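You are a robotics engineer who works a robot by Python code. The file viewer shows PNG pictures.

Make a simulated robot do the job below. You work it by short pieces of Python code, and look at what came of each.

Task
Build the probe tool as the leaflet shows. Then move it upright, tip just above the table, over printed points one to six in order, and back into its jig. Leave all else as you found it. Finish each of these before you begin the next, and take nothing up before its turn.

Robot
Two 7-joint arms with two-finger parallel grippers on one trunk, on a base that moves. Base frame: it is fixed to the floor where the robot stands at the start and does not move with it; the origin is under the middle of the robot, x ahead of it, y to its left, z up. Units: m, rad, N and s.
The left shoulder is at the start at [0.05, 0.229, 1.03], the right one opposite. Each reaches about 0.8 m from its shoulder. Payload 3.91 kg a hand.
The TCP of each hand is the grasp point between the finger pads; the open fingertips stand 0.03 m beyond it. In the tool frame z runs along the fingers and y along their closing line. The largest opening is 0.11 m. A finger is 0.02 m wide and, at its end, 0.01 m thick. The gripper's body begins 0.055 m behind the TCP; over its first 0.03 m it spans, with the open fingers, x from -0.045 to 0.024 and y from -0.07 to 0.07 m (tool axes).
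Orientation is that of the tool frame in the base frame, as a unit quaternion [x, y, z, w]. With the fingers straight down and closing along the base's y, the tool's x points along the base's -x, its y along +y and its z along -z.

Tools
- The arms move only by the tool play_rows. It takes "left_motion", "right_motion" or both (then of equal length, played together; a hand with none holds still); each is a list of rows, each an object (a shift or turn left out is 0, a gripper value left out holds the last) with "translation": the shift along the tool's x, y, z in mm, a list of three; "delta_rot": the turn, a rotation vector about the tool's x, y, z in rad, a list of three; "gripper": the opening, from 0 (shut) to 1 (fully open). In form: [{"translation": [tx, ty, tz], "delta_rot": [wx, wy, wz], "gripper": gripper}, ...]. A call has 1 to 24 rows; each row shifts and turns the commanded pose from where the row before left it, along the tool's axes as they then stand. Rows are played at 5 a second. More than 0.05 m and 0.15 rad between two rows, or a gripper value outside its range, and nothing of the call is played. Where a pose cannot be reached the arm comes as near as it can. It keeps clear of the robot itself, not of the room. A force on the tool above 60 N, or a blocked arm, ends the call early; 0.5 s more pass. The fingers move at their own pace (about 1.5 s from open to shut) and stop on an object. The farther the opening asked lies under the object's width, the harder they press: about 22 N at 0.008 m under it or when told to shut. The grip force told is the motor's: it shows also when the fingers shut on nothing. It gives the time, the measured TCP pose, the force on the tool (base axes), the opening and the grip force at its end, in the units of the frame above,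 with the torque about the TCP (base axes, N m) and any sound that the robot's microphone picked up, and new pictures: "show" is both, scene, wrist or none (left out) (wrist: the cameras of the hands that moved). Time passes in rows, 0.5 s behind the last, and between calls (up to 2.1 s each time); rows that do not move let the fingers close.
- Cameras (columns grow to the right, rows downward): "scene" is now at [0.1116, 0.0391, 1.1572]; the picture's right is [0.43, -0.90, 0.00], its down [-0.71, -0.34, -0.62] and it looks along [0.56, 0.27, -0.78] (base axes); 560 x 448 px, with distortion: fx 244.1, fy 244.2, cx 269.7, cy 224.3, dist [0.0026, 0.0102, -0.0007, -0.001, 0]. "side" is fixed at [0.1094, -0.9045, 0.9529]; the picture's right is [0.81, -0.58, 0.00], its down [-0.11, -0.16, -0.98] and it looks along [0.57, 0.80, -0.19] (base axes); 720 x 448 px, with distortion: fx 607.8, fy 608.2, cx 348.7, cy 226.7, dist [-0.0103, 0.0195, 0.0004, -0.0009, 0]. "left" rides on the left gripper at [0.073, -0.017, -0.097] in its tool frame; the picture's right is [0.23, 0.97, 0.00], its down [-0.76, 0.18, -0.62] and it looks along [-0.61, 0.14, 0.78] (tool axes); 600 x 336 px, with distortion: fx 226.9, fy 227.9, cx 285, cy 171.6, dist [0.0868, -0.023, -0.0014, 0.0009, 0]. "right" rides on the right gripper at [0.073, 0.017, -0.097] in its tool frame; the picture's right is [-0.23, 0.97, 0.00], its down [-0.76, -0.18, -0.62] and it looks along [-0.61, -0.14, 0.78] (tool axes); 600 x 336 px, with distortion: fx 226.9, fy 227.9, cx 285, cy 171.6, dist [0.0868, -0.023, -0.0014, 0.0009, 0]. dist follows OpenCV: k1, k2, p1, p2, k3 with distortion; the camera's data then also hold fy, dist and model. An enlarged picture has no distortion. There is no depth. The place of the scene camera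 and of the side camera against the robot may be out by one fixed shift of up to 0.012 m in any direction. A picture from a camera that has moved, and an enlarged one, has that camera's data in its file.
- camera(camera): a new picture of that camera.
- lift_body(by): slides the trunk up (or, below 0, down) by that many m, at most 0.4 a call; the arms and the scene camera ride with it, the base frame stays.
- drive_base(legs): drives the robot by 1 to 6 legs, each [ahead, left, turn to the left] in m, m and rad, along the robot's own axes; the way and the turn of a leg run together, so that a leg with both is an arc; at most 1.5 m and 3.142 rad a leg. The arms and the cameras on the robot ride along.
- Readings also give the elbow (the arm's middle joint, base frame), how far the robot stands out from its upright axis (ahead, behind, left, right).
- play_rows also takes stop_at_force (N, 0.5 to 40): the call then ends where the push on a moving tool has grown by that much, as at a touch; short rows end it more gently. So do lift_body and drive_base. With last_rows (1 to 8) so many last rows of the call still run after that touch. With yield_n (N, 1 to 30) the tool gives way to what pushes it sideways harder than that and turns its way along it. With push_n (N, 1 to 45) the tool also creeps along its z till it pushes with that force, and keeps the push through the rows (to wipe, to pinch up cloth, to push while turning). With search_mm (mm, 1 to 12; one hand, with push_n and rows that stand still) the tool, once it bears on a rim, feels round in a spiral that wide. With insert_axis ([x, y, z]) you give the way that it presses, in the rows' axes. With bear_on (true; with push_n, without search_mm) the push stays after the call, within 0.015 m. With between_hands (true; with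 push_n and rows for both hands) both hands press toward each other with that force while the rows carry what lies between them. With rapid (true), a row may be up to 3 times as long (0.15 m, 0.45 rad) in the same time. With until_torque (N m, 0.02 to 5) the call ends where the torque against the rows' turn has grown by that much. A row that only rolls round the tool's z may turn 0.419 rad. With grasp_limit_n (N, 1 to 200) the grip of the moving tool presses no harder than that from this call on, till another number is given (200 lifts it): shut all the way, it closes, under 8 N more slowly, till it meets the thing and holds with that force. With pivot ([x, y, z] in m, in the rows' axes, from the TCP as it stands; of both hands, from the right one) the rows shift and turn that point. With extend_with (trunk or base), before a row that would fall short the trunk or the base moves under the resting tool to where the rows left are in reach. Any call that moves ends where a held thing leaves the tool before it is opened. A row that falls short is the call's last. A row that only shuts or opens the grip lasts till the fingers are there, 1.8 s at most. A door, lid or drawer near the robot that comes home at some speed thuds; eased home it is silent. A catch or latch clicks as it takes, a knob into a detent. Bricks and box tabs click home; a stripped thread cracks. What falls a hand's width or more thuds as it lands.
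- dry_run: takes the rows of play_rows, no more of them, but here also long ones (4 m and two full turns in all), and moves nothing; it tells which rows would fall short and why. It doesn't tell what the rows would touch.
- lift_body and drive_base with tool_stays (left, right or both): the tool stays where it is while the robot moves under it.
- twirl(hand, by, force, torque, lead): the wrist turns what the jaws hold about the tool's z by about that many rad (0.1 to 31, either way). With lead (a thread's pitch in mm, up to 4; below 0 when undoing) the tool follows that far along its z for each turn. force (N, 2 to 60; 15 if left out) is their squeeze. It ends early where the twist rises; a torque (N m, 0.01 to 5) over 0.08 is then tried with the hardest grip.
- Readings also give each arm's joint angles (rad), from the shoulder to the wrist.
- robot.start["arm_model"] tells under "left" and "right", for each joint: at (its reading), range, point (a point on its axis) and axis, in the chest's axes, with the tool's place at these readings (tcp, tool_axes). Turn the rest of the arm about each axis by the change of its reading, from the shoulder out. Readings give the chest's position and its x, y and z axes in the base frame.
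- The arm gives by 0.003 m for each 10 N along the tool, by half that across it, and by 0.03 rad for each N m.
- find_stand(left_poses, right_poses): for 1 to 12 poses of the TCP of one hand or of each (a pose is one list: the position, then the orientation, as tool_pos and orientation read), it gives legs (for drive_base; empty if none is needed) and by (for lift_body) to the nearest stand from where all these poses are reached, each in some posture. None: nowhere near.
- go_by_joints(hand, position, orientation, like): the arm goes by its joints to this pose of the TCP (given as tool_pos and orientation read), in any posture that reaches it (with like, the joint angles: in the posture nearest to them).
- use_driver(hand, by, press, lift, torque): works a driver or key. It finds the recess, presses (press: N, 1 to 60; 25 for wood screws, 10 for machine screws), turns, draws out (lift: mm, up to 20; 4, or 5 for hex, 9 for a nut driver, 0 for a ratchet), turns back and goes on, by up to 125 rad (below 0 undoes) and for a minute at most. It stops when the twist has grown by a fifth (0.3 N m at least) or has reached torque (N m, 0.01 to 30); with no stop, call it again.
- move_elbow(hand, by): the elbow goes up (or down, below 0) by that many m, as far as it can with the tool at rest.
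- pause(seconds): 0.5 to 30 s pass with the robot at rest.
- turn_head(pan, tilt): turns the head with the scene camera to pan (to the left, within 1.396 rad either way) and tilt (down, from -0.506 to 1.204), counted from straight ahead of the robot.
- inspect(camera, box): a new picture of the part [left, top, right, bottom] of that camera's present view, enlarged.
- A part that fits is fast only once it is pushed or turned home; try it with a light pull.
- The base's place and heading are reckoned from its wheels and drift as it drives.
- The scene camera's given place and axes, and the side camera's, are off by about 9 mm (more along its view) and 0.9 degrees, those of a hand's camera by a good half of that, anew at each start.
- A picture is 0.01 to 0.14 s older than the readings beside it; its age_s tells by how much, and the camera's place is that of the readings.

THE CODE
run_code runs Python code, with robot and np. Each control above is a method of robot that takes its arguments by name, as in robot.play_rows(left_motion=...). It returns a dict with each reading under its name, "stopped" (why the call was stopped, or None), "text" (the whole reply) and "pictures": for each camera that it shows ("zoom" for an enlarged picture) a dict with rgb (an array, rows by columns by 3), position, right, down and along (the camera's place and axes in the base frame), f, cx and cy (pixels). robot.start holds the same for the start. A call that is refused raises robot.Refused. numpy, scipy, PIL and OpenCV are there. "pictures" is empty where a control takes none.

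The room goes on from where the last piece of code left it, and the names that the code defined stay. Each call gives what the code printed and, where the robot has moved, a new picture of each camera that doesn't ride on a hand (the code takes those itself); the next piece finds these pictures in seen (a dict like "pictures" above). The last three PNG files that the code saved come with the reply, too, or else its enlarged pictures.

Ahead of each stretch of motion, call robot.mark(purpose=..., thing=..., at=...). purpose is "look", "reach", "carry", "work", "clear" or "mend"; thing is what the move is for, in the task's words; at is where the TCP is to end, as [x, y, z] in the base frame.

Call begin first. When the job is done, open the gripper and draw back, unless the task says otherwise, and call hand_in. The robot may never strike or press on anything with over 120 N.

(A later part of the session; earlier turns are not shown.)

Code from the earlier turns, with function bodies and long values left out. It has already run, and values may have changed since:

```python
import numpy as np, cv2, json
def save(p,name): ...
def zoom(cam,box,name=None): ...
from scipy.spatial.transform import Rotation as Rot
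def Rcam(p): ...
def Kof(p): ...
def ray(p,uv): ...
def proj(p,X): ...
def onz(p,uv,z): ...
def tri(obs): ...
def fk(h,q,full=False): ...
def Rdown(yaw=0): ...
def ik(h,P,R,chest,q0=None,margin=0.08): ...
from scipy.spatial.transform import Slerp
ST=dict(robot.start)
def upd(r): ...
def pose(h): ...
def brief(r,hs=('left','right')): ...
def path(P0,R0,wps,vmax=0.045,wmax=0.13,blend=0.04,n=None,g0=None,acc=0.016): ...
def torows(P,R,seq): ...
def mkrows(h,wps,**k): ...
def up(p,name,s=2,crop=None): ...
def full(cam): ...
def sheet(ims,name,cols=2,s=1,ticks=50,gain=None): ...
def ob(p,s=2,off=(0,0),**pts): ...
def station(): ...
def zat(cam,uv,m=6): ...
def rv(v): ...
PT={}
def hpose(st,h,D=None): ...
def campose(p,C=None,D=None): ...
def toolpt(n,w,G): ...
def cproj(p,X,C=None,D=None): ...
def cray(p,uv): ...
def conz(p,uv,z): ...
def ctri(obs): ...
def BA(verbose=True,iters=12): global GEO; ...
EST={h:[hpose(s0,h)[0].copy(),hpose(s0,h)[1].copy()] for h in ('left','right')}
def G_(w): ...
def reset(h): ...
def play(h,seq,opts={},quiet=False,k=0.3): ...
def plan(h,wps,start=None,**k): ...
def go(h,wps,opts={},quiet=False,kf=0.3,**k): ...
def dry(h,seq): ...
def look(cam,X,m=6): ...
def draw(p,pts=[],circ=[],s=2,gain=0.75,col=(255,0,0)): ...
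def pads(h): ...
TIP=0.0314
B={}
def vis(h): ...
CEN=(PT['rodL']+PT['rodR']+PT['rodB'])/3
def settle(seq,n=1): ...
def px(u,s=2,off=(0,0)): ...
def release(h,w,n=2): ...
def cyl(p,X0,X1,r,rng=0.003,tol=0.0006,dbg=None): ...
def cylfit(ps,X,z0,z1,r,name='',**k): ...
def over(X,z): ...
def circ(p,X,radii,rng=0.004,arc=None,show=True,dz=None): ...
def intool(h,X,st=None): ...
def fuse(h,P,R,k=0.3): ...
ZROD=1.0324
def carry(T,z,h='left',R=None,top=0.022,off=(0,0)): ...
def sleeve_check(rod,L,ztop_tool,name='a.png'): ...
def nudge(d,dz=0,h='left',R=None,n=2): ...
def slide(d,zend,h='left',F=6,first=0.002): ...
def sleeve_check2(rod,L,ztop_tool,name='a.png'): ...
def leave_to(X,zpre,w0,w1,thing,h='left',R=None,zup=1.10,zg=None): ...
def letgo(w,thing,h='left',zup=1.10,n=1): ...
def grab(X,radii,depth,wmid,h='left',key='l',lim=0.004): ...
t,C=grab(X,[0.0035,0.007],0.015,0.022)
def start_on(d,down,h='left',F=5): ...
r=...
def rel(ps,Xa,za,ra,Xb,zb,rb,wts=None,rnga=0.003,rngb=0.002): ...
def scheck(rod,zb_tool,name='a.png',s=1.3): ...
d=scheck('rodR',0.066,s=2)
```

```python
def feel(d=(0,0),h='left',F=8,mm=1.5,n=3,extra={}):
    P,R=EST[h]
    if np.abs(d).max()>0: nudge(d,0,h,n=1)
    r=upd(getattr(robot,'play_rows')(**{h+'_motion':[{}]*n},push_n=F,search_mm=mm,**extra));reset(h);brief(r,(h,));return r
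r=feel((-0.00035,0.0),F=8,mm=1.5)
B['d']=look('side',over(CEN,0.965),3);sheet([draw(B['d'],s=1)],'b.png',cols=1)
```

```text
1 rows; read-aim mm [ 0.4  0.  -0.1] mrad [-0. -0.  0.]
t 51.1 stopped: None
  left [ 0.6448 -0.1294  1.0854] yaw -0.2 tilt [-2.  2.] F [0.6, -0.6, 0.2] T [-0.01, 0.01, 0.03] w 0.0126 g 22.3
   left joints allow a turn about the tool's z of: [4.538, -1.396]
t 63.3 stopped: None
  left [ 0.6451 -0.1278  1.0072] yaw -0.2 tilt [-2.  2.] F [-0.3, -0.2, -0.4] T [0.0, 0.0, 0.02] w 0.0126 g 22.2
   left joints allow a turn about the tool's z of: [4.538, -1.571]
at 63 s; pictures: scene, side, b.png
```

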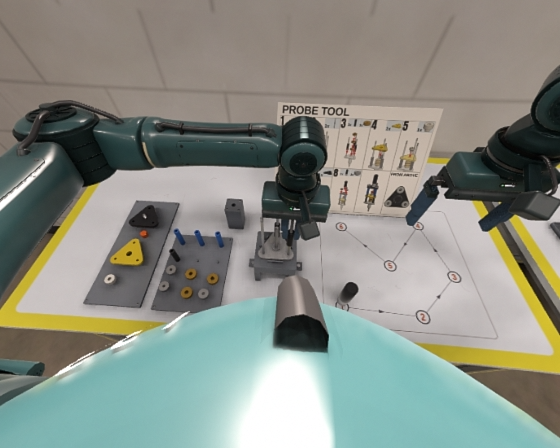

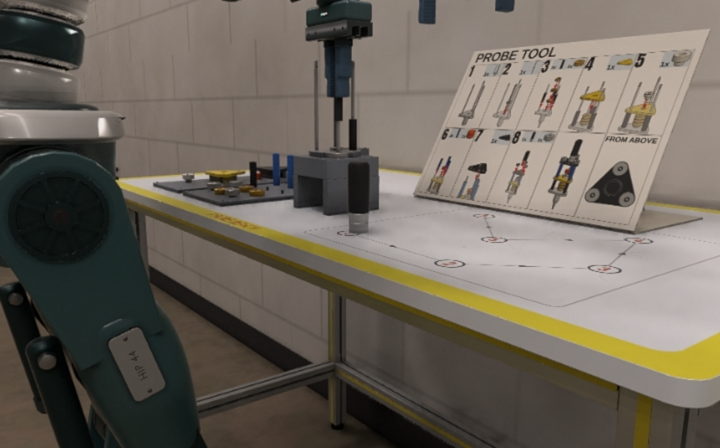

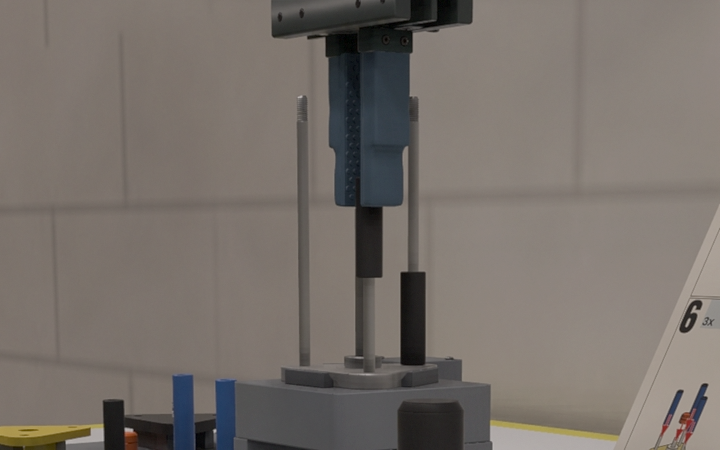

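```python
go('left',[(over(EST['left'][0],0.9845),)],vmax=0.012,acc=0.006,kf=0.3)
letgo(0.024,'black sleeve')
X=PT['blk1']
leave_to(X+[-0.0008,0,0],X[2]+TIP+0.004,0.024,0.03,'black sleeve',zg=X[2]+TIP-0.015)
t,C=grab(X,[0.0035,0.007],0.016,0.022)
B['d']=look('side',over(CEN,0.93),4)
sheet([draw(B['l'],[C],[(C,0.0035)],s=1),draw(B['d'],s=1)],'b.png',cols=2)
assert 0.012<ST['left_grip_width']<0.0145
robot.mark(purpose='carry',thing='black sleeve',at=list(over(PT['rodL'],0.985)))
carry(PT['rodL'],ZROD+0.05+t[2]+0.003,off=(-0.0008,0.0011))
d=scheck('rodL',0.05+t[2],s=1)
```

```text
4 rows; read-aim mm [ 1.1  0.  -2.6] mrad [0. 2. 0.]
t 64.4 stopped: None
  left [ 0.6462 -0.1278  0.9819] yaw -0.2 tilt [-4.  2.] F [-0.5, 0.5, 0.5] T [0.02, 0.02, -0.02] w 0.0126 g 21.7
   left joints allow a turn about the tool's z of: [4.538, -1.745]
19 rows; read-aim mm [-2. -0.  0.] mrad [ 0. -4.  4.]
t 69.0 stopped: None
  left [0.6436 0.1652 0.8921] yaw 0.2 tilt [4. 0.] F [-0.3, 0.9, -0.2] T [-0.02, 0.02, 0.01] w 0.0301 g 0.1
   left joints allow a turn about the tool's z of: [3.84, -2.094]
circ left d [-1.9  -0.07] r [3.42 6.84] q 2.35
part - hand mm [ 0.73 -0.04 -0.  ]
5 rows; read-aim mm [-0.3  0.4  0.1] mrad [-0. -2.  2.]
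t 70.6 stopped: None
  left [0.645  0.1656 0.8721] yaw 0.2 tilt [4. 0.] F [-0.3, -0.9, 0.0] T [-0.01, 0.03, -0.01] w 0.013 g 21.9
   left joints allow a turn about the tool's z of: [4.014, -2.094]
circ left d [-1.65 -0.05] r [3.38] q 1.00
in tool [ 0.34 -0.42 15.45]
17 rows; read-aim mm [ 1.  -1.2 -0.5] mrad [ 0. -6.  4.]
t 74.3 stopped: None
  left [ 0.6434 -0.0704  1.1003] yaw 0.2 tilt [6. 0.] F [0.7, 0.4, 0.0] T [0.0, -0.01, 0.02] w 0.013 g 22.1
   left joints allow a turn about the tool's z of: [4.363, -1.396]
 scene 0.84 (r 6.87 2.92 q 0.54 0.45); side 0.83 (r 6.82 2.92 q 0.69 0.21); left 0.80 (r 6.95 3.00 q 0.78 0.25); 
  => target - part mm [-0.55  0.69] res [-0.03 -0.    0.01]
at 74 s; pictures: scene, side, b.png, a.png
```

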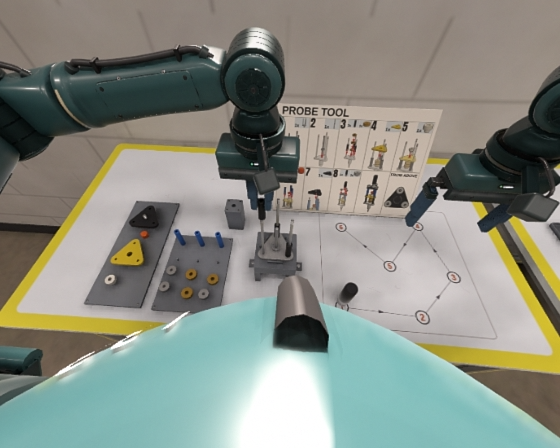

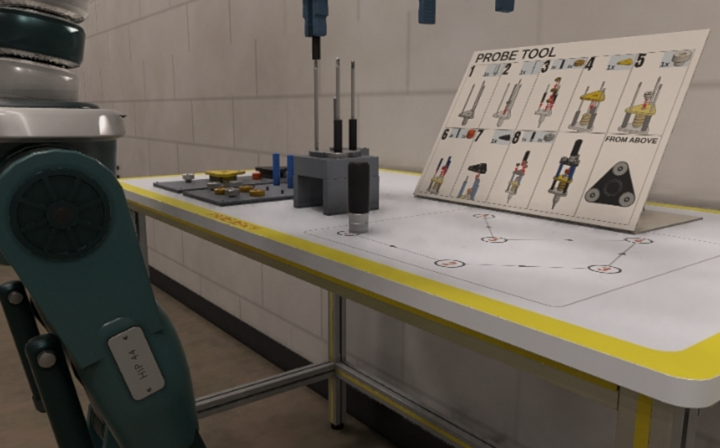

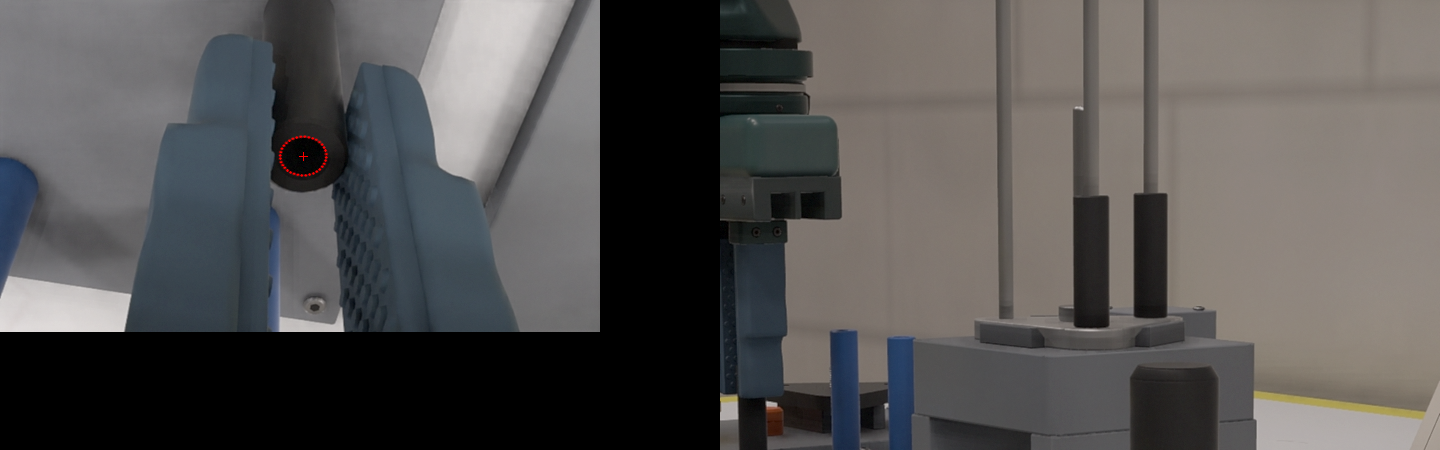

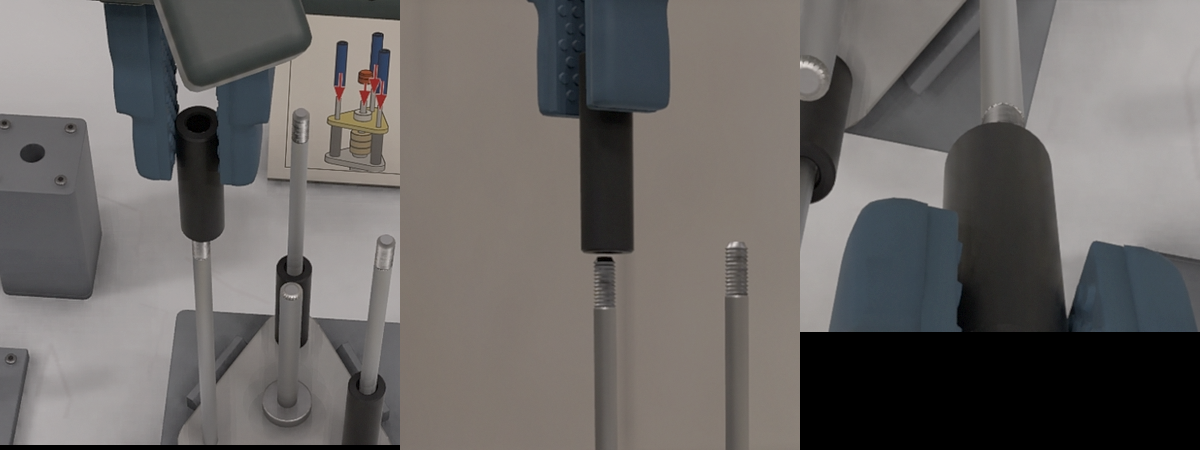

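```python
r=start_on([0.0,0.0002],0.010)
d=scheck('rodL',0.05+t[2],s=1)
if not r['stopped'] and np.linalg.norm(d)<0.0006:
    r=slide(d*0.7,0.9845)
```

```text
5 rows; read-aim mm [ 0.4 -0.2  0.4] mrad [ 0. -4.  4.]
t 75.6 stopped: None
  left [ 0.6428 -0.0692  1.0912] yaw 0.2 tilt [4. 0.] F [0.5, 0.0, -0.1] T [0.02, 0.02, 0.03] w 0.013 g 22.1
   left joints allow a turn about the tool's z of: [4.363, -1.571]
 scene -0.01 (r 6.87 2.92 q 0.59 0.44); side 0.52 (r 6.82 2.92 q 0.70 0.21); left -0.03 (r 6.95 3.02 q 0.78 0.27); 
  => target - part mm [-0.76 -0.22] res [-0.03 -0.    0.02]
at 76 s; pictures: scene, side, a.png
```

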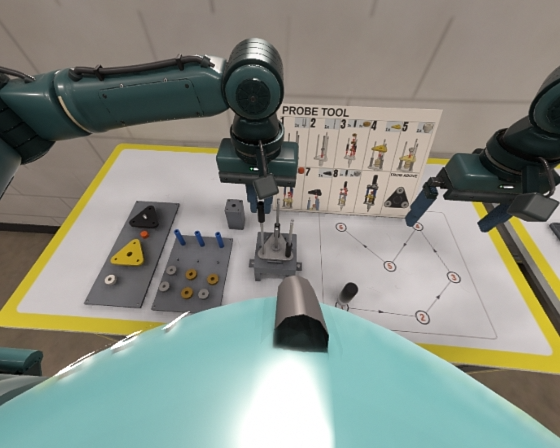

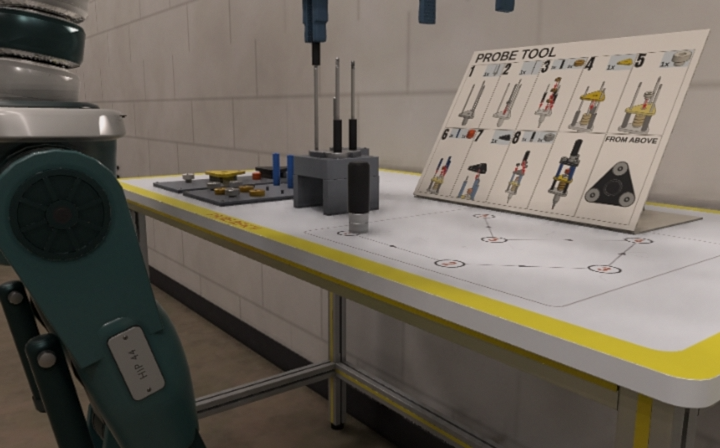

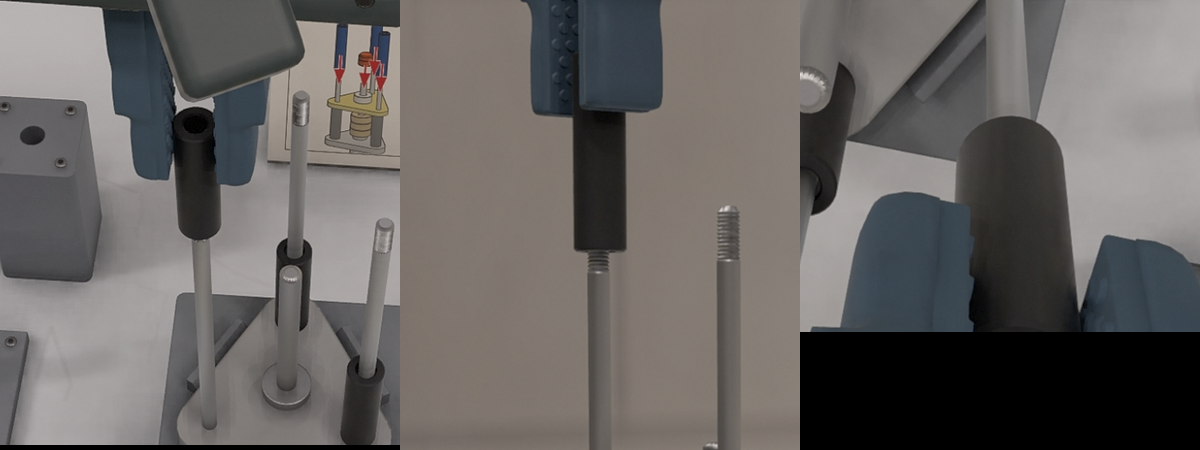

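```python
def centre(chk,d,tol=0.00025,step=0.0015,it=3,h='left',gain=0.85):
    for i in range(it):
        if np.linalg.norm(d)<tol: break
        P,R=EST[h];play(h,[(P+[gain*d[0],gain*d[1],-step],R,None)],k=0,quiet=True);print('nudged; F',ST[h+'_force'])
        d=chk()
    return d
d=centre(lambda:scheck('rodL',0.05+t[2],s=1),d)
r=slide(d*0.6,0.9845,first=0.0005)
B['d']=look('side',over(CEN,0.965),3);sheet([draw(B['d'],s=1)],'b.png',cols=1)
```

```text
nudged; F [-0.8, 0.2, 0.4]
 scene -0.12 (r 6.87 2.92 q 0.59 0.41); side -0.35 (r 6.82 2.92 q 0.68 0.21); left -0.19 (r 6.95 3.02 q 0.77 0.28); 
  => target - part mm [ 0.35 -0.1 ] res [-0.01 -0.    0.01]
nudged; F [-0.4, 0.0, 1.1]
 scene 0.70 (r 6.85 2.92 q 0.60 0.37); side 0.32 (r 6.85 2.95 q 0.70 0.21); left 1.24 (r 6.92 2.45 q 0.77 0.22); 
  => target - part mm [0.44 1.31] res [ 0.21  0.01 -0.09]
nudged; F [-0.2, 0.5, -0.5]
 scene -0.36 (r 6.82 2.92 q 0.59 0.34); side 0.19 (r 6.82 2.95 q 0.69 0.21); left -0.34 (r 6.92 3.05 q 0.80 0.35); 
  => target - part mm [-0.53 -0.48] res [-0.01 -0.    0.01]
15 rows; read-aim mm [  0.3  -0.6 101.8] mrad [ 0. -4.  4.]
t 78.8 stopped: stopped in row 4 (left hand): the force on the tool changed by as much as was asked; the commanded pose now lies on the row's line, as far along as the tool got
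  left [ 0.6424 -0.069   1.0866] yaw 0.2 tilt [4. 0.] F [-0.4, -0.1, 0.6] T [0.03, -0.05, -0.01] w 0.013 g 22.4
   left joints allow a turn about the tool's z of: [4.363, -1.571] | stopped in row 4 (left hand): the force on the tool changed by as much as was asked; the commanded pose now lies on the row's line, as far along as the tool got
at 79 s; pictures: scene, side, a.png, b.png
```

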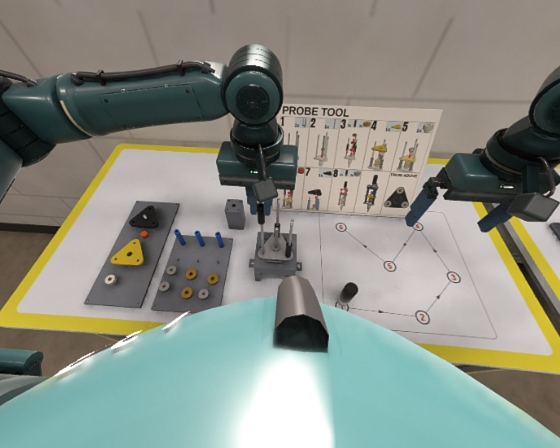

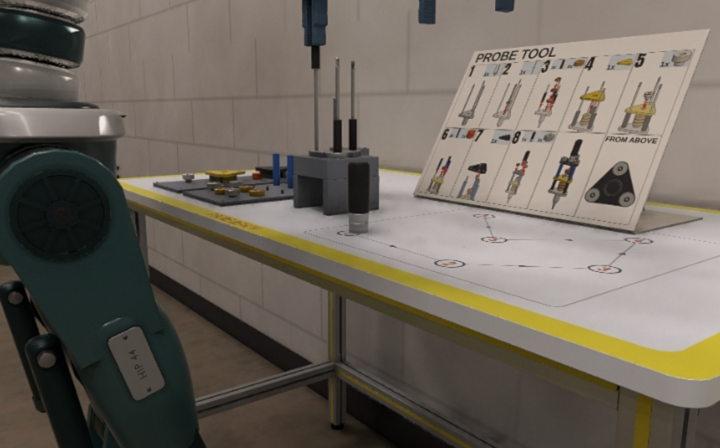

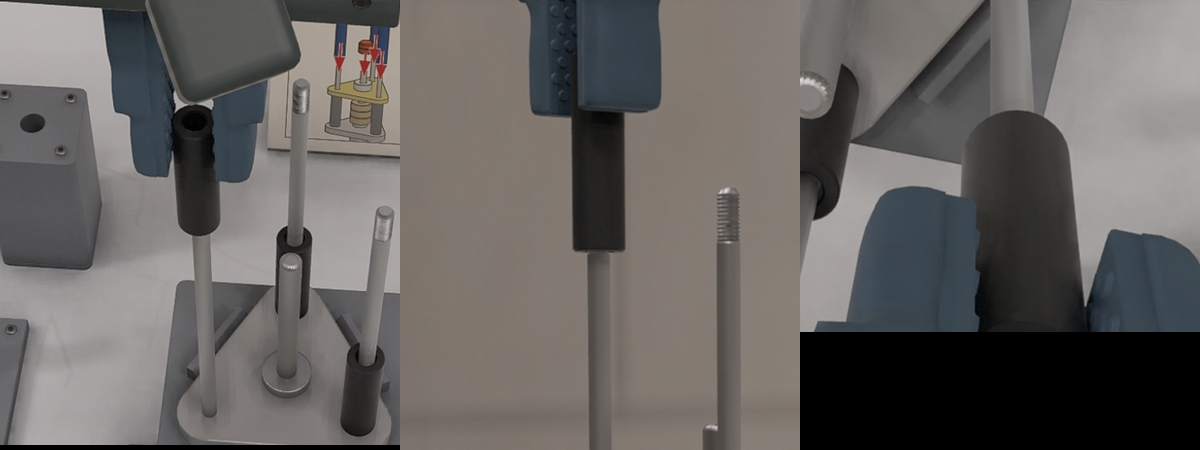

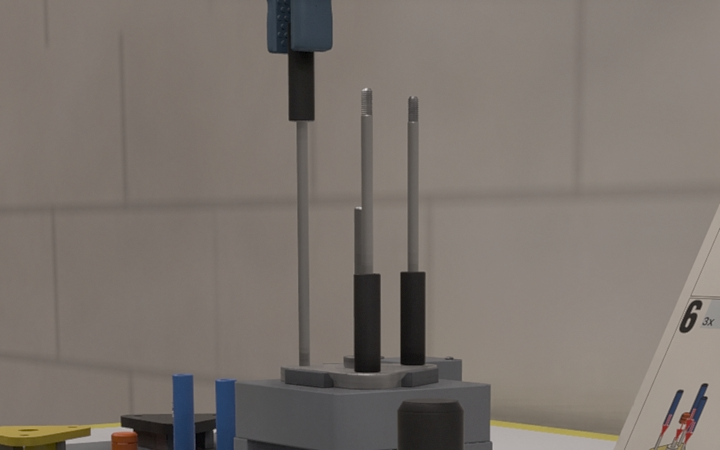

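```python
r=feel(F=12,mm=1.5,n=1)
if pose('left')[0][2]<1.06:
    go('left',[(over(EST['left'][0],0.9855),)],vmax=0.012,acc=0.006,kf=0.3)
B['d']=look('side',over(CEN,0.965),3)
B['s']=look('scene',PT['br1']+[-0.02,-0.02,0]);
for n in ('br1','br2','br3'): print(n,PT[n],circ(B['s'],PT[n],[0.0047,0.0135],rng=0.002))
sheet([draw(B['d'],s=1),draw(B['s'],s=1)],'b.png',cols=2)
```

```text
t 87.2 stopped: None
  left [ 0.6412 -0.0699  1.0053] yaw 0.2 tilt [4. 0.] F [0.0, -0.2, 1.4] T [-0.01, -0.03, 0.03] w 0.013 g 22.0
   left joints allow a turn about the tool's z of: [4.363, -1.571] | the left tool went since the first touch: [-0.0004, -0.0007, -0.0798]
4 rows; read-aim mm [0.7 0.3 0.1] mrad [-0.  0. -0.]
t 88.4 stopped: None
  left [ 0.6419 -0.0696  0.9856] yaw 0.2 tilt [4. 0.] F [-0.2, 0.3, -0.5] T [0.01, -0.01, 0.01] w 0.013 g 22.2
   left joints allow a turn about the tool's z of: [4.363, -1.571]
circ scene d [-0.33 -0.13] r [ 4.66 13.7 ] q 2.36
br1 [0.6068 0.1158 0.817 ] [0.6065 0.1156 0.817 ]
circ scene d [-0.23 -0.33] r [ 4.62 13.7 ] q 2.40
br2 [0.5577 0.1122 0.8171] [0.5575 0.1119 0.8171]
circ scene d [-0.24 -0.14] r [ 4.74 13.7 ] q 2.31
br3 [0.5993 0.0569 0.817 ] [0.599  0.0568 0.817 ]
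at 88 s; pictures: scene, side, b.png
```

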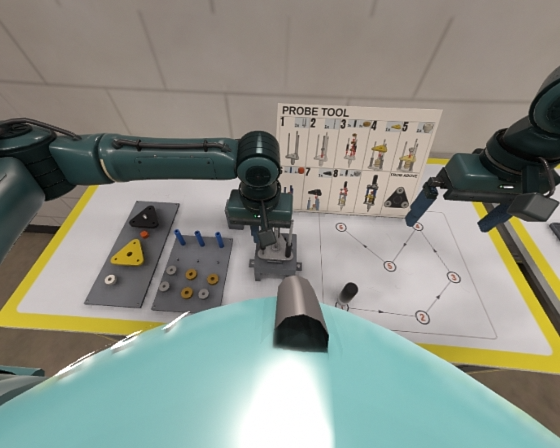

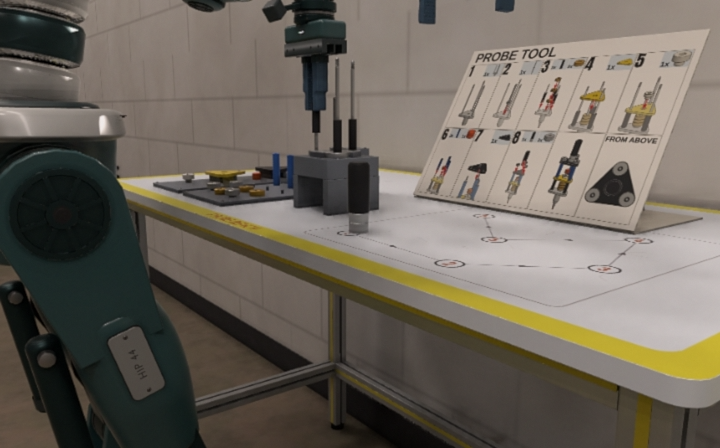

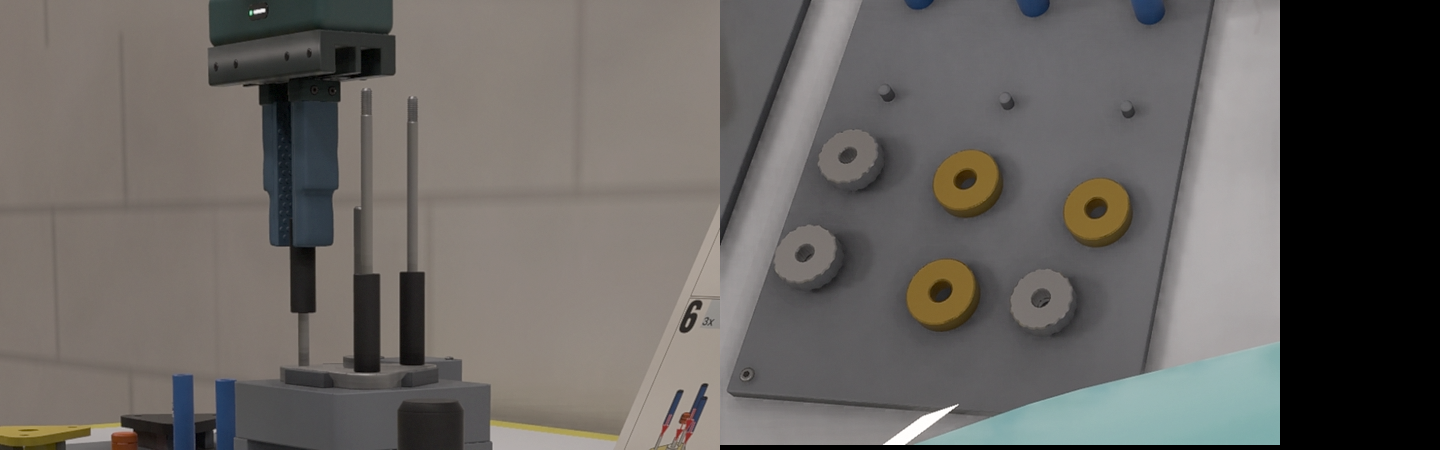

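```python
def grab(X,radii,depth,wmid,h='left',key='l',lim=0.004,xo=0.0,arc=None):
    B[key]=look(h,X,4);C=circ(B[key],X,radii,arc=arc);P,R,_=hpose(station(),h);d=C-(P+R@[xo,0,P[2]-C[2]]);print('part - hand mm',(d*1e3).round(2))
    assert np.abs(d).max()<lim
    dz=(X[2]+TIP-depth)-(P[2]+EST[h][0][2])/2;E=EST[h][0]+[d[0],d[1],dz]
    seq=plan(h,[(E,None,G_(wmid))],vmax=0.012,acc=0.005)
    play(h,seq+[(seq[-1][0],seq[-1][1],0.0)],k=0.5)
    B[key]=look(h,X,4);C=circ(B[key],X,radii[:1]);t=intool(h,C);print('in tool',(t*1e3).round(2));return t,C
ZSH=0.8917+0.0826
letgo(0.024,'black sleeve')
X=PT['br3']
leave_to(X+[0.001,0,0],X[2]+TIP+0.005,0.024,0.042,'brass ring',zg=X[2]+TIP-0.0075)
B['s']=look('scene',over(CEN,ZSH));SH=circ(B['s'],over(CEN,ZSH),[0.003,0.004],dz=[0,-0.001],rng=0.002);print(SH)
B['d2']=look('side',over(CEN,0.94),4)
t,C=grab(X,[0.0046,0.0137],0.0075,0.036,xo=0.002)
B['d']=look('side',X)
sheet([draw(B['l'],[C],[(C,0.0046)],s=1),draw(B['d'],s=1),draw(B['s'],[SH],[(SH,0.003)],s=1),draw(B['d2'],[SH],s=1)],'b.png',cols=2)
```

```text
16 rows; read-aim mm [ 0.  -0.3  0.9] mrad [0. 6. 0.]
t 92.3 stopped: None
  left [0.6003 0.0566 0.8543] yaw -0.0 tilt [-6.  0.] F [1.0, -0.7, -0.1] T [0.01, -0.03, 0.01] w 0.042 g 0.0
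   left joints allow a turn about the tool's z of: [4.538, -2.793]
circ scene d [2.21 0.78] r [3.04 3.68] q 2.43
[ 0.6631 -0.0984  0.9743]
circ left d [-2.1  -0.55] r [ 4.52 13.86] q 1.86
part - hand mm [-0.9  -0.25 -0.01]
4 rows; read-aim mm [ 0.5  0.5 -0.6] mrad [0. 3. 0.]
t 93.6 stopped: None
  left [0.5999 0.057  0.84  ] yaw -0.0 tilt [-6.  0.] F [0.2, 0.5, 1.8] T [0.01, 0.01, 0.03] w 0.0271 g 21.9
   left joints allow a turn about the tool's z of: [4.538, -2.793]
circ left d [-1.6  -0.67] r [4.64] q 0.83
in tool [ 2.08 -0.77 23.05]
at 94 s; pictures: scene, side, b.png
```

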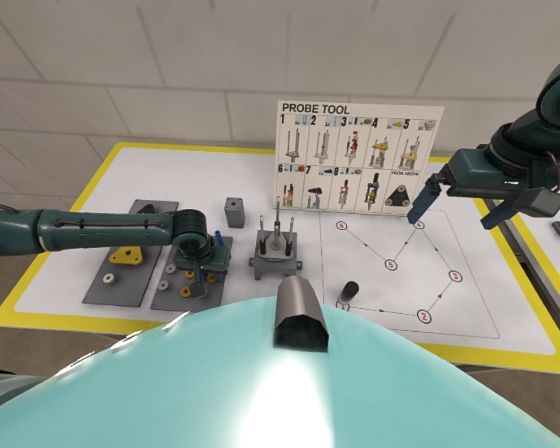

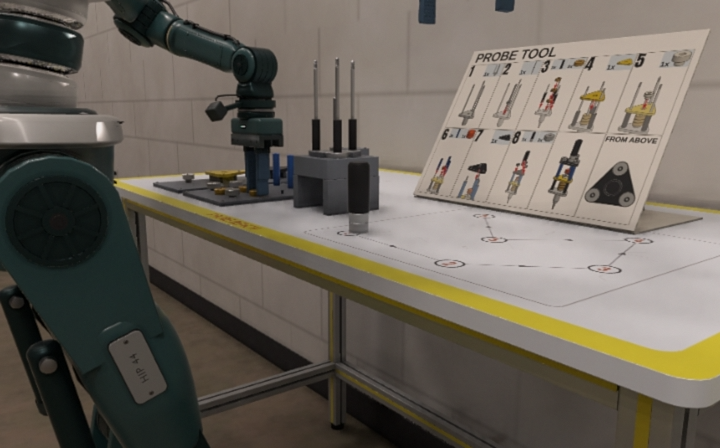

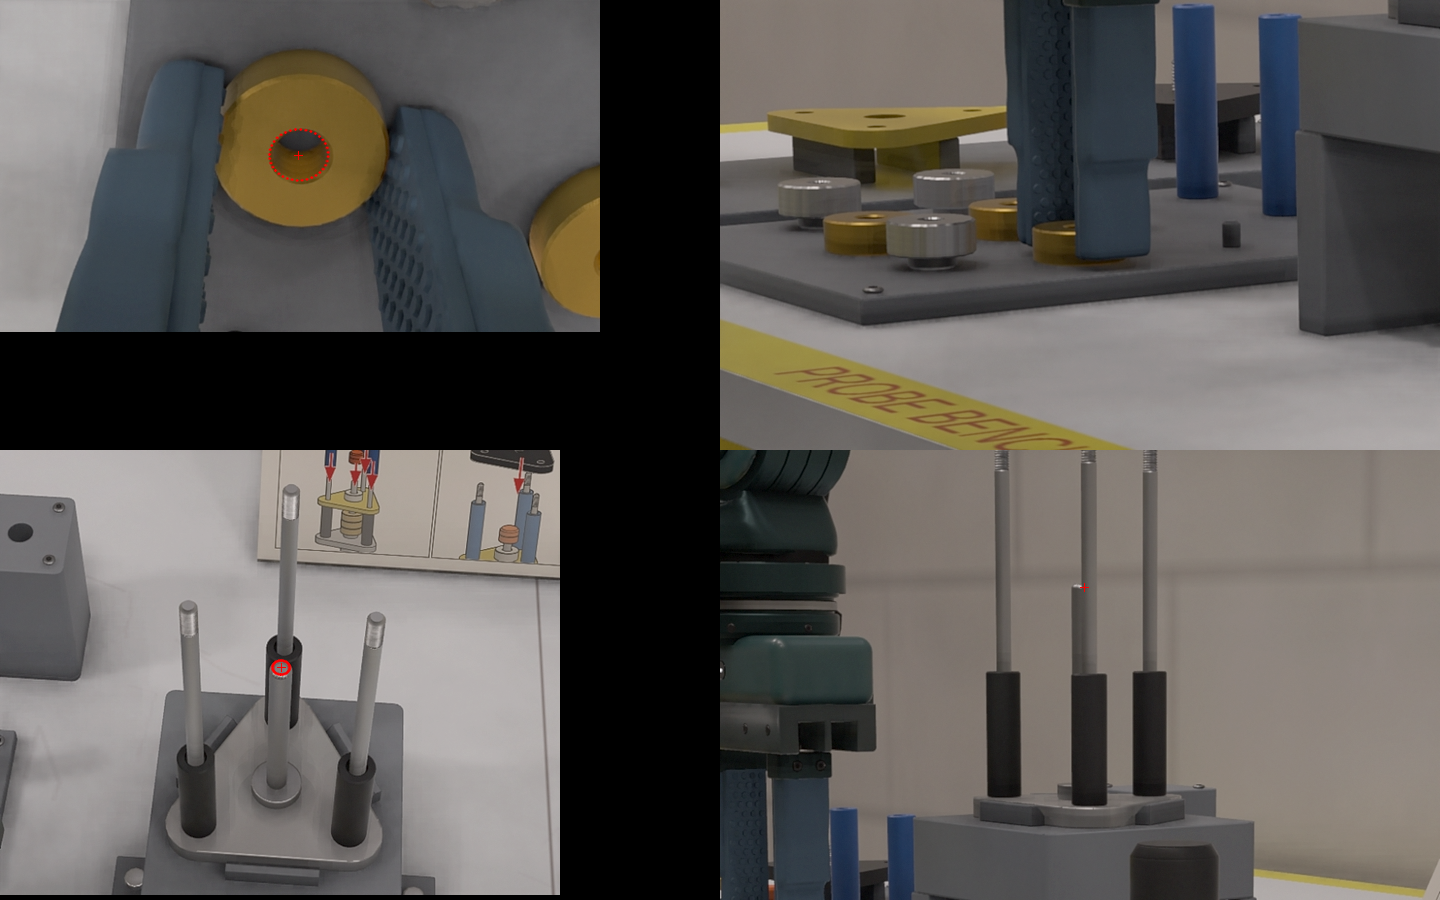

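```python
B['d']=look('side',over(CEN,ZSH))
def edge1(p,X0,X1,rng=0.002):
    X0=np.array(X0,float);X1=np.array(X1,float);o,_=campose(p);ax=(X1-X0)/np.linalg.norm(X1-X0);n=np.cross(ax,(X0+X1)/2-o);n/=np.linalg.norm(n)
    s=np.arange(-rng,rng,0.00005);t_=np.linspace(0,1,25);G=(X0[None,None]+t_[:,None,None]*(X1-X0)+s[None,:,None]*n).reshape(-1,3);uv=cproj(p,G).reshape(len(t_),len(s),2).astype(np.float32)
    im=cv2.remap(np.sqrt(p['rgb'].astype(np.float32)),uv[...,0],uv[...,1],cv2.INTER_LINEAR).mean(0)
    from scipy.ndimage import gaussian_filter1d as gf
    g=np.linalg.norm(gf(im,2.5,axis=0,order=1),axis=1);return n,s[g.argmax()]
o,_=campose(B['d']);v=CEN-o;nd=np.array([-v[1],v[0],0]);nd/=np.linalg.norm(nd)
print('shaft left edge',edge1(B['d'],over(CEN,0.955)+0.004*nd,over(CEN,0.970)+0.004*nd,0.0015),nd)
print('shaft top',edge1(B['d'],over(CEN,ZSH)+0.001*nd,over(CEN,ZSH)+0.0025*nd,0.003))
print('rod tops',[edge1(B['d'],PT[k]-0.001*nd,PT[k]+0.001*nd,0.003)[1] for k in ('rodL','rodB')])
def carry_c(t,hover,thing,T=None,zend=0.987,ztop=1.10,off=(-0.0005,0.0007)):
    T=SH if T is None else T
    P=EST['left'][0].copy();E=over(T,hover)-Rdown()@[t[0],t[1]*0.5,0]+[off[0],off[1],0];d=E-P;d[2]=0;d/=np.linalg.norm(d)
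    robot.mark(purpose='carry',thing=thing,at=[float(v) for v in over(E,zend)])
    seq=plan('left',[(P+[0,0,0.04],),(over(P+0.012*d,ztop),Rdown()),(over(E,ztop),),(E,)],blend=[0.02,0.06,0.02],vmax=0.04,acc=0.009)
    return play('left',settle(seq),k=0.5)
SH=np.array([0.6615,-0.0987,0.9755])
carry_c(t,1.042,'brass ring')
def ccheck(t,radii,name='a.png'):
    P,R,_=hpose(station(),'left');B['l']=look('left',P+R@[0,0,0.045],4.5)
    C=circ(B['l'],P+R@t,radii,rng=0.0015);S=circ(B['l'],SH,[0.003,0.004],dz=[0,-0.001],rng=0.003)
    print('shaft - part mm',((S-C)[:2]*1e3).round(2))
    sheet([draw(B['l'],[C,S],[(C,radii[0]),(S,0.003)],s=1.6)],name,cols=1);return (S-C)[:2]
d=ccheck(t,[0.0046,0.0137])
```

```text
shaft left edge (array([-0.8297,  0.5583,  0.    ]), np.float64(-0.0002500000000000022)) [-0.8274  0.5617  0.    ]
shaft top (array([ 0.0094,  0.0138, -0.9999]), np.float64(-0.0001499999999999926))
rod tops [np.float64(0.0005000000000000091), np.float64(-0.00019999999999999272)]
17 rows; read-aim mm [ 0.  -0.2  0. ] mrad [ 2. -2. -2.]
t 97.2 stopped: None
  left [ 0.6631 -0.0978  1.042 ] yaw -0.1 tilt [2. 2.] F [0.4, 0.1, -0.9] T [-0.02, 0.01, 0.02] w 0.0271 g 21.8
   left joints allow a turn about the tool's z of: [4.363, -1.571]
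circ left d [-0.15  0.34] r [ 4.44 13.74] q 1.99
circ left d [-0.77  0.07] r [3.   4.04] q 1.58
shaft - part mm [-0.18 -0.45]
at 97 s; pictures: scene, side, a.png
```

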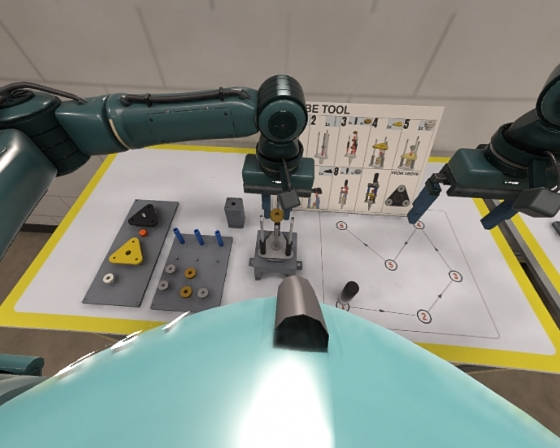

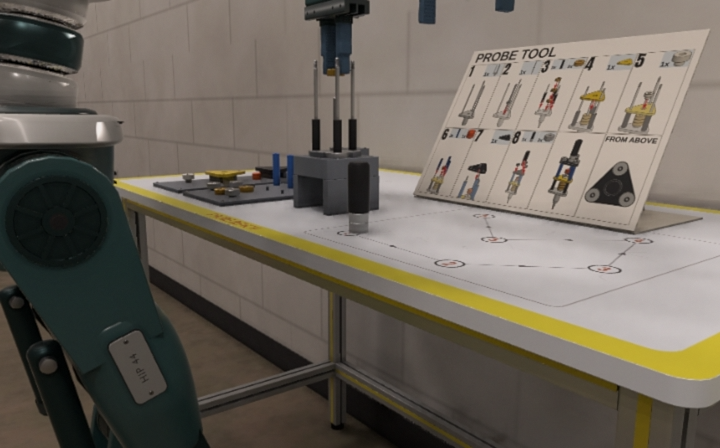

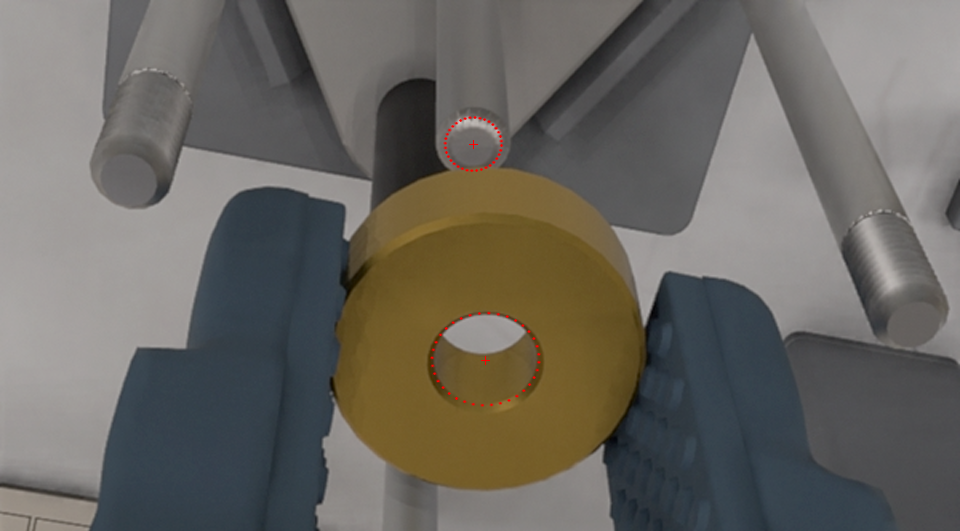

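```python
SH[2]=0.9747
r=slide(d*0.8+[0.0002,0],0.988,first=0.003)
B['l']=look('left',pose('left')[0]-[0,0,0.03],3.5);sheet([draw(B['l'],s=1.2)],'a.png',cols=1)
```

```text
10 rows; read-aim mm [-0.1 -0.3  1. ] mrad [ 1. -1. -1.]
t 100.1 stopped: None
  left [ 0.663  -0.0984  0.989 ] yaw -0.1 tilt [2. 2.] F [0.0, -0.3, -0.1] T [0.04, 0.0, 0.03] w 0.0271 g 21.8
   left joints allow a turn about the tool's z of: [4.363, -1.571]
at 100 s; pictures: scene, side, a.png
```

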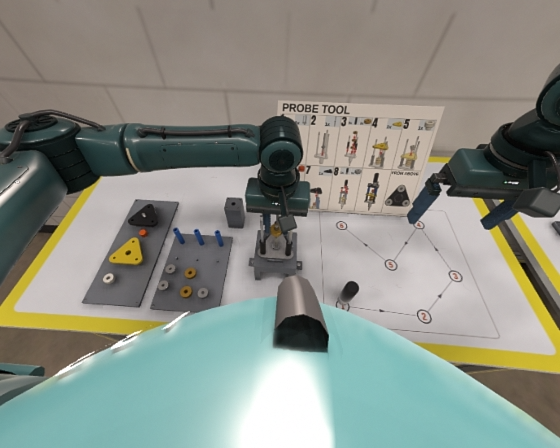

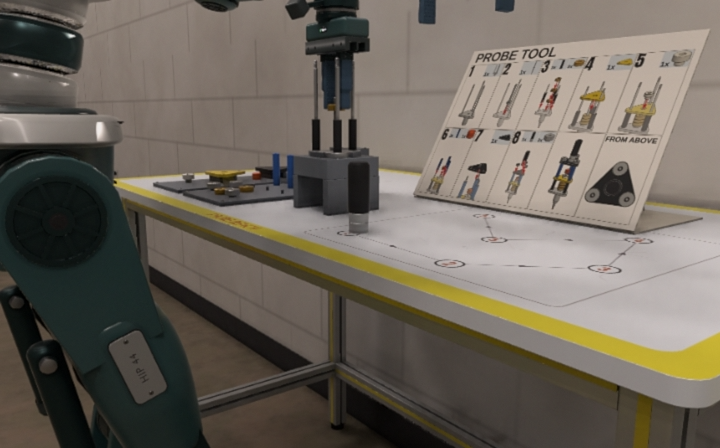

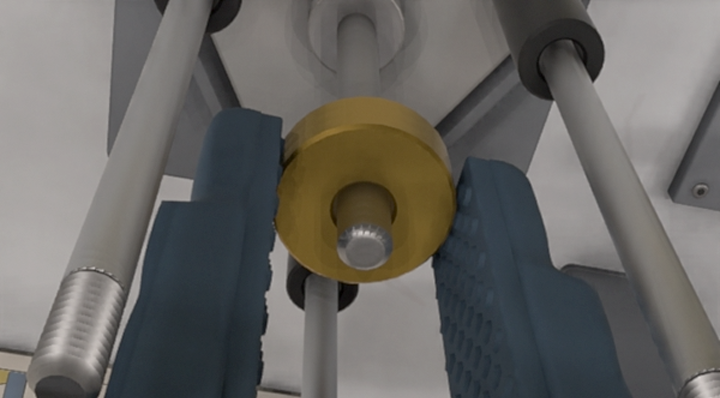

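```python
letgo(0.035,'brass ring')
X=PT['br1']
leave_to(X+[0.0007,0,0],X[2]+TIP+0.005,0.035,0.042,'brass ring',zg=X[2]+TIP-0.0075)
B['d2']=look('side',over(CEN,0.93),5)
t,C=grab(X,[0.0046,0.0137],0.007,0.036,xo=0.002)
sheet([draw(B['l'],[C],[(C,0.0046)],s=1),draw(B['d2'],[SH],s=1)],'b.png',cols=2)
assert 0.026<ST['left_grip_width']<0.0285
carry_c(t,1.043,'brass ring',off=(-0.0008,0.0003))
d=ccheck(t,[0.0046,0.0137])
```

```text
18 rows; read-aim mm [ 0.2 -0.5  0.1] mrad [-6.  0. -4.]
t 104.4 stopped: None
  left [0.6077 0.1153 0.8535] yaw -0.2 tilt [-0. -6.] F [0.6, -0.3, -1.0] T [0.03, 0.01, -0.02] w 0.0419 g 0.1
   left joints allow a turn about the tool's z of: [4.363, -1.92]
circ left d [-0.54 -0.6 ] r [ 4.52 13.86] q 1.83
part - hand mm [ 0.54  0.06 -0.  ]
4 rows; read-aim mm [-0.3  0.   0.8] mrad [-3. -0. -2.]
t 105.8 stopped: None
  left [0.6078 0.1156 0.8422] yaw -0.2 tilt [-0. -6.] F [0.5, 0.7, 0.0] T [-0.02, 0.01, 0.01] w 0.027 g 22.3
   left joints allow a turn about the tool's z of: [4.363, -2.967]
circ left d [-0.57 -0.7 ] r [4.56] q 0.93
in tool [ 1.58 -0.4  25.18]
18 rows; read-aim mm [-1.4 -0.7 -1. ] mrad [6. 0. 4.]
t 109.5 stopped: None
  left [ 0.6609 -0.0989  1.042 ] yaw 0.2 tilt [-0.  6.] F [0.1, -0.2, 0.1] T [-0.01, 0.01, 0.01] w 0.027 g 22.0
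   left joints allow a turn about the tool's z of: [4.363, -1.571]
circ left d [0.07 0.17] r [ 4.48 13.82] q 2.03
circ left d [-2.2   0.25] r [3. 4.] q 1.27
shaft - part mm [-0.09  0.54]
at 110 s; pictures: scene, side, b.png, a.png
```

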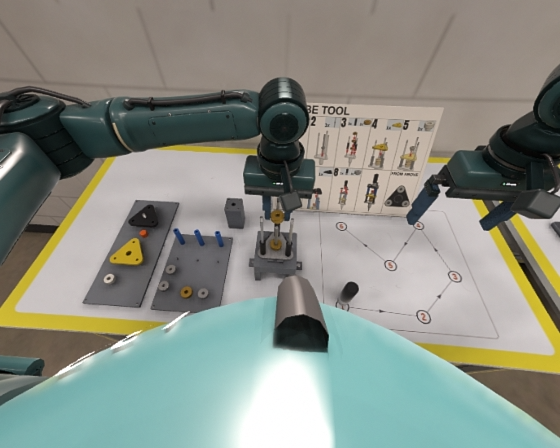

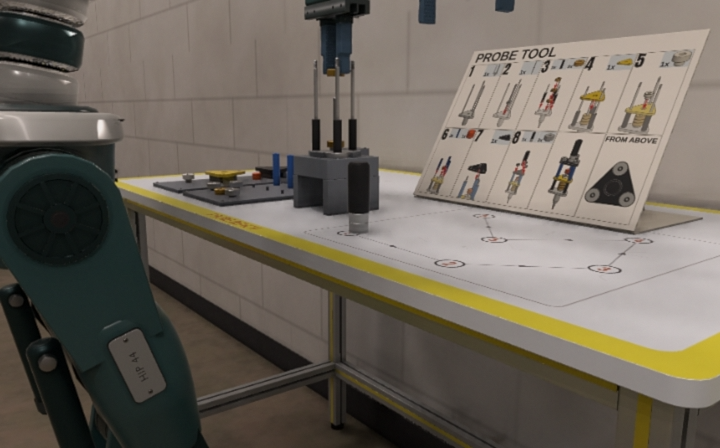

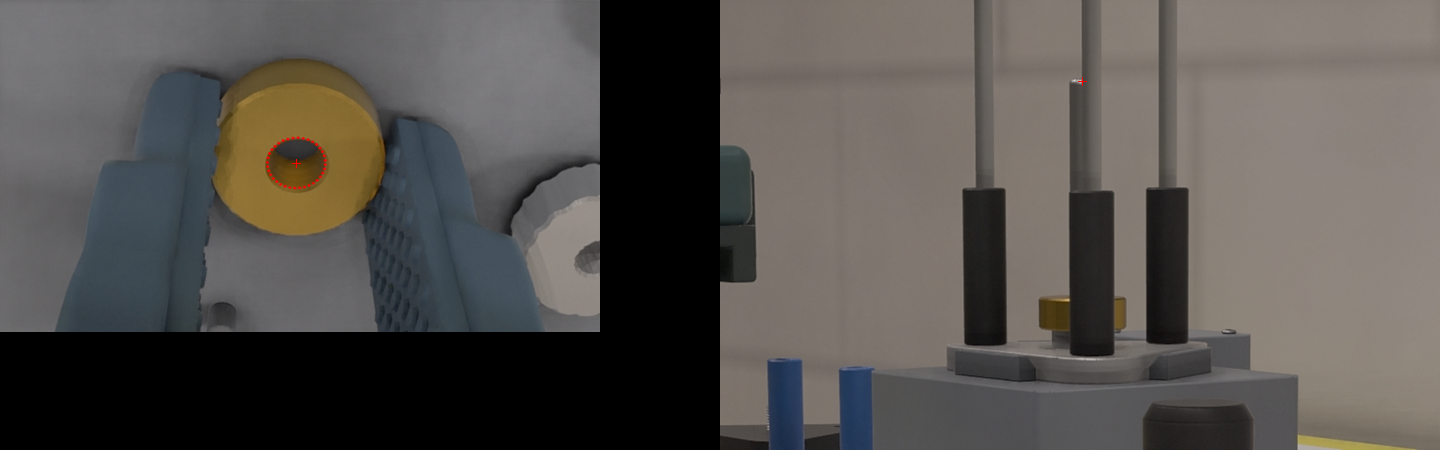

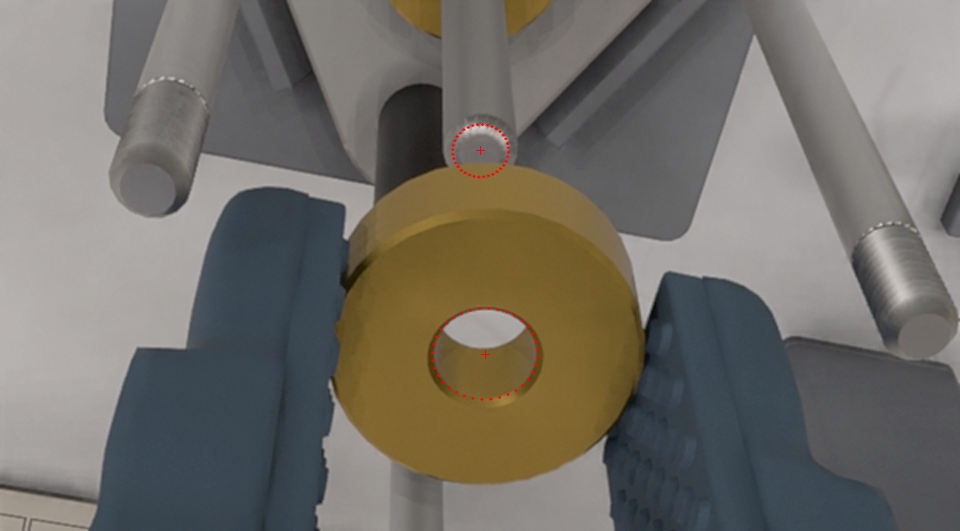

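```python
r=slide(d*0.6+[0.0002,0],0.988,first=0.003)
assert not r['stopped']
letgo(0.035,'brass ring')
X=PT['br2'];R45=Rdown(np.radians(45))
def leave_to(X,zpre,w0,w1,thing,h='left',R=None,zup=1.10,zg=None):
    P=EST[h][0].copy();d=np.array(X)-P;d[2]=0;d/=np.linalg.norm(d)
    robot.mark(purpose='reach',thing=thing,at=[float(v) for v in over(X,zpre if zg is None else zg)])
    R=Rdown() if R is None else R
    Rm=Slerp([0,1],Rot.from_matrix([EST[h][1],R]))(0.6).as_matrix()
    seq=plan(h,[(over(P,zup),None,G_(w0)),(over(np.array(X)-0.012*d,zup-0.01),Rm,G_(w1)),(over(X,zpre+0.04),R),(over(X,zpre),)],blend=[0.025,0.08,0.02],vmax=0.04,acc=0.011)
    return play(h,settle(seq),k=0.5)
leave_to(X-R45@[0.0007,0,0],X[2]+TIP+0.005,0.035,0.040,'brass ring',R=R45,zg=X[2]+TIP-0.0075)
B['d2']=look('side',over(CEN,0.93),5)
t,C=grab(X,[0.0046,0.0137],0.0072,0.036,xo=0.002)
sheet([draw(B['l'],[C],[(C,0.0046)],s=1),draw(B['d2'],[SH],s=1)],'b.png',cols=2)
assert 0.026<ST['left_grip_width']<0.0285
carry_c(t,1.043,'brass ring',off=(-0.0005,0.0005))
d=ccheck(t,[0.0046,0.0137])
```

```text
10 rows; read-aim mm [ 0.3 -0.2 -1.3] mrad [ 3. -0.  2.]
t 112.6 stopped: None
  left [ 0.662  -0.0984  0.9872] yaw 0.2 tilt [-0.  6.] F [0.3, 0.6, -0.5] T [0.0, 0.01, -0.02] w 0.027 g 22.2
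   left joints allow a turn about the tool's z of: [4.363, -1.571]
18 rows; read-aim mm [ 1.5 -0.3  0.6] mrad [ 2.6 -1.1 -1.4]
t 117.0 stopped: None
  left [0.5597 0.1124 0.8541] yaw 44.9 tilt [1.1 2.6] F [-0.2, -1.0, 0.3] T [0.01, -0.04, -0.01] w 0.0403 g 0.1
   left joints allow a turn about the tool's z of: [5.236, -1.047]
circ left d [ 0.06 -0.52] r [ 4.48 13.9 ] q 2.00
part - hand mm [-0.58  0.63  0.01]
4 rows; read-aim mm [-0.5  0.8 -0.5] mrad [ 2.1 -2.4 -0.7]
t 118.6 stopped: None
  left [0.5579 0.114  0.8406] yaw 44.9 tilt [2.9 3.4] F [0.5, -0.3, -0.3] T [-0.02, -0.01, 0.0] w 0.0266 g 21.9
   left joints allow a turn about the tool's z of: [5.236, -1.047]
circ left d [-1.28 -0.28] r [4.44] q 1.01
in tool [ 2.61 -0.4  23.53]
19 rows; read-aim mm [1.2 0.4 0.3] mrad [-4.  2.  0.]
t 122.9 stopped: None
  left [ 0.6648 -0.0976  1.0433] yaw 0.0 tilt [-2. -4.] F [-0.4, -0.5, 0.2] T [0.02, -0.04, 0.03] w 0.0266 g 22.4
   left joints allow a turn about the tool's z of: [4.363, -1.571]
circ left d [-0.01  0.08] r [ 4.44 13.74] q 1.99
circ left d [-1.13  0.6 ] r [3.04 4.08] q 1.77
shaft - part mm [-1.76 -0.09]
at 123 s; pictures: scene, side, b.png, a.png
```

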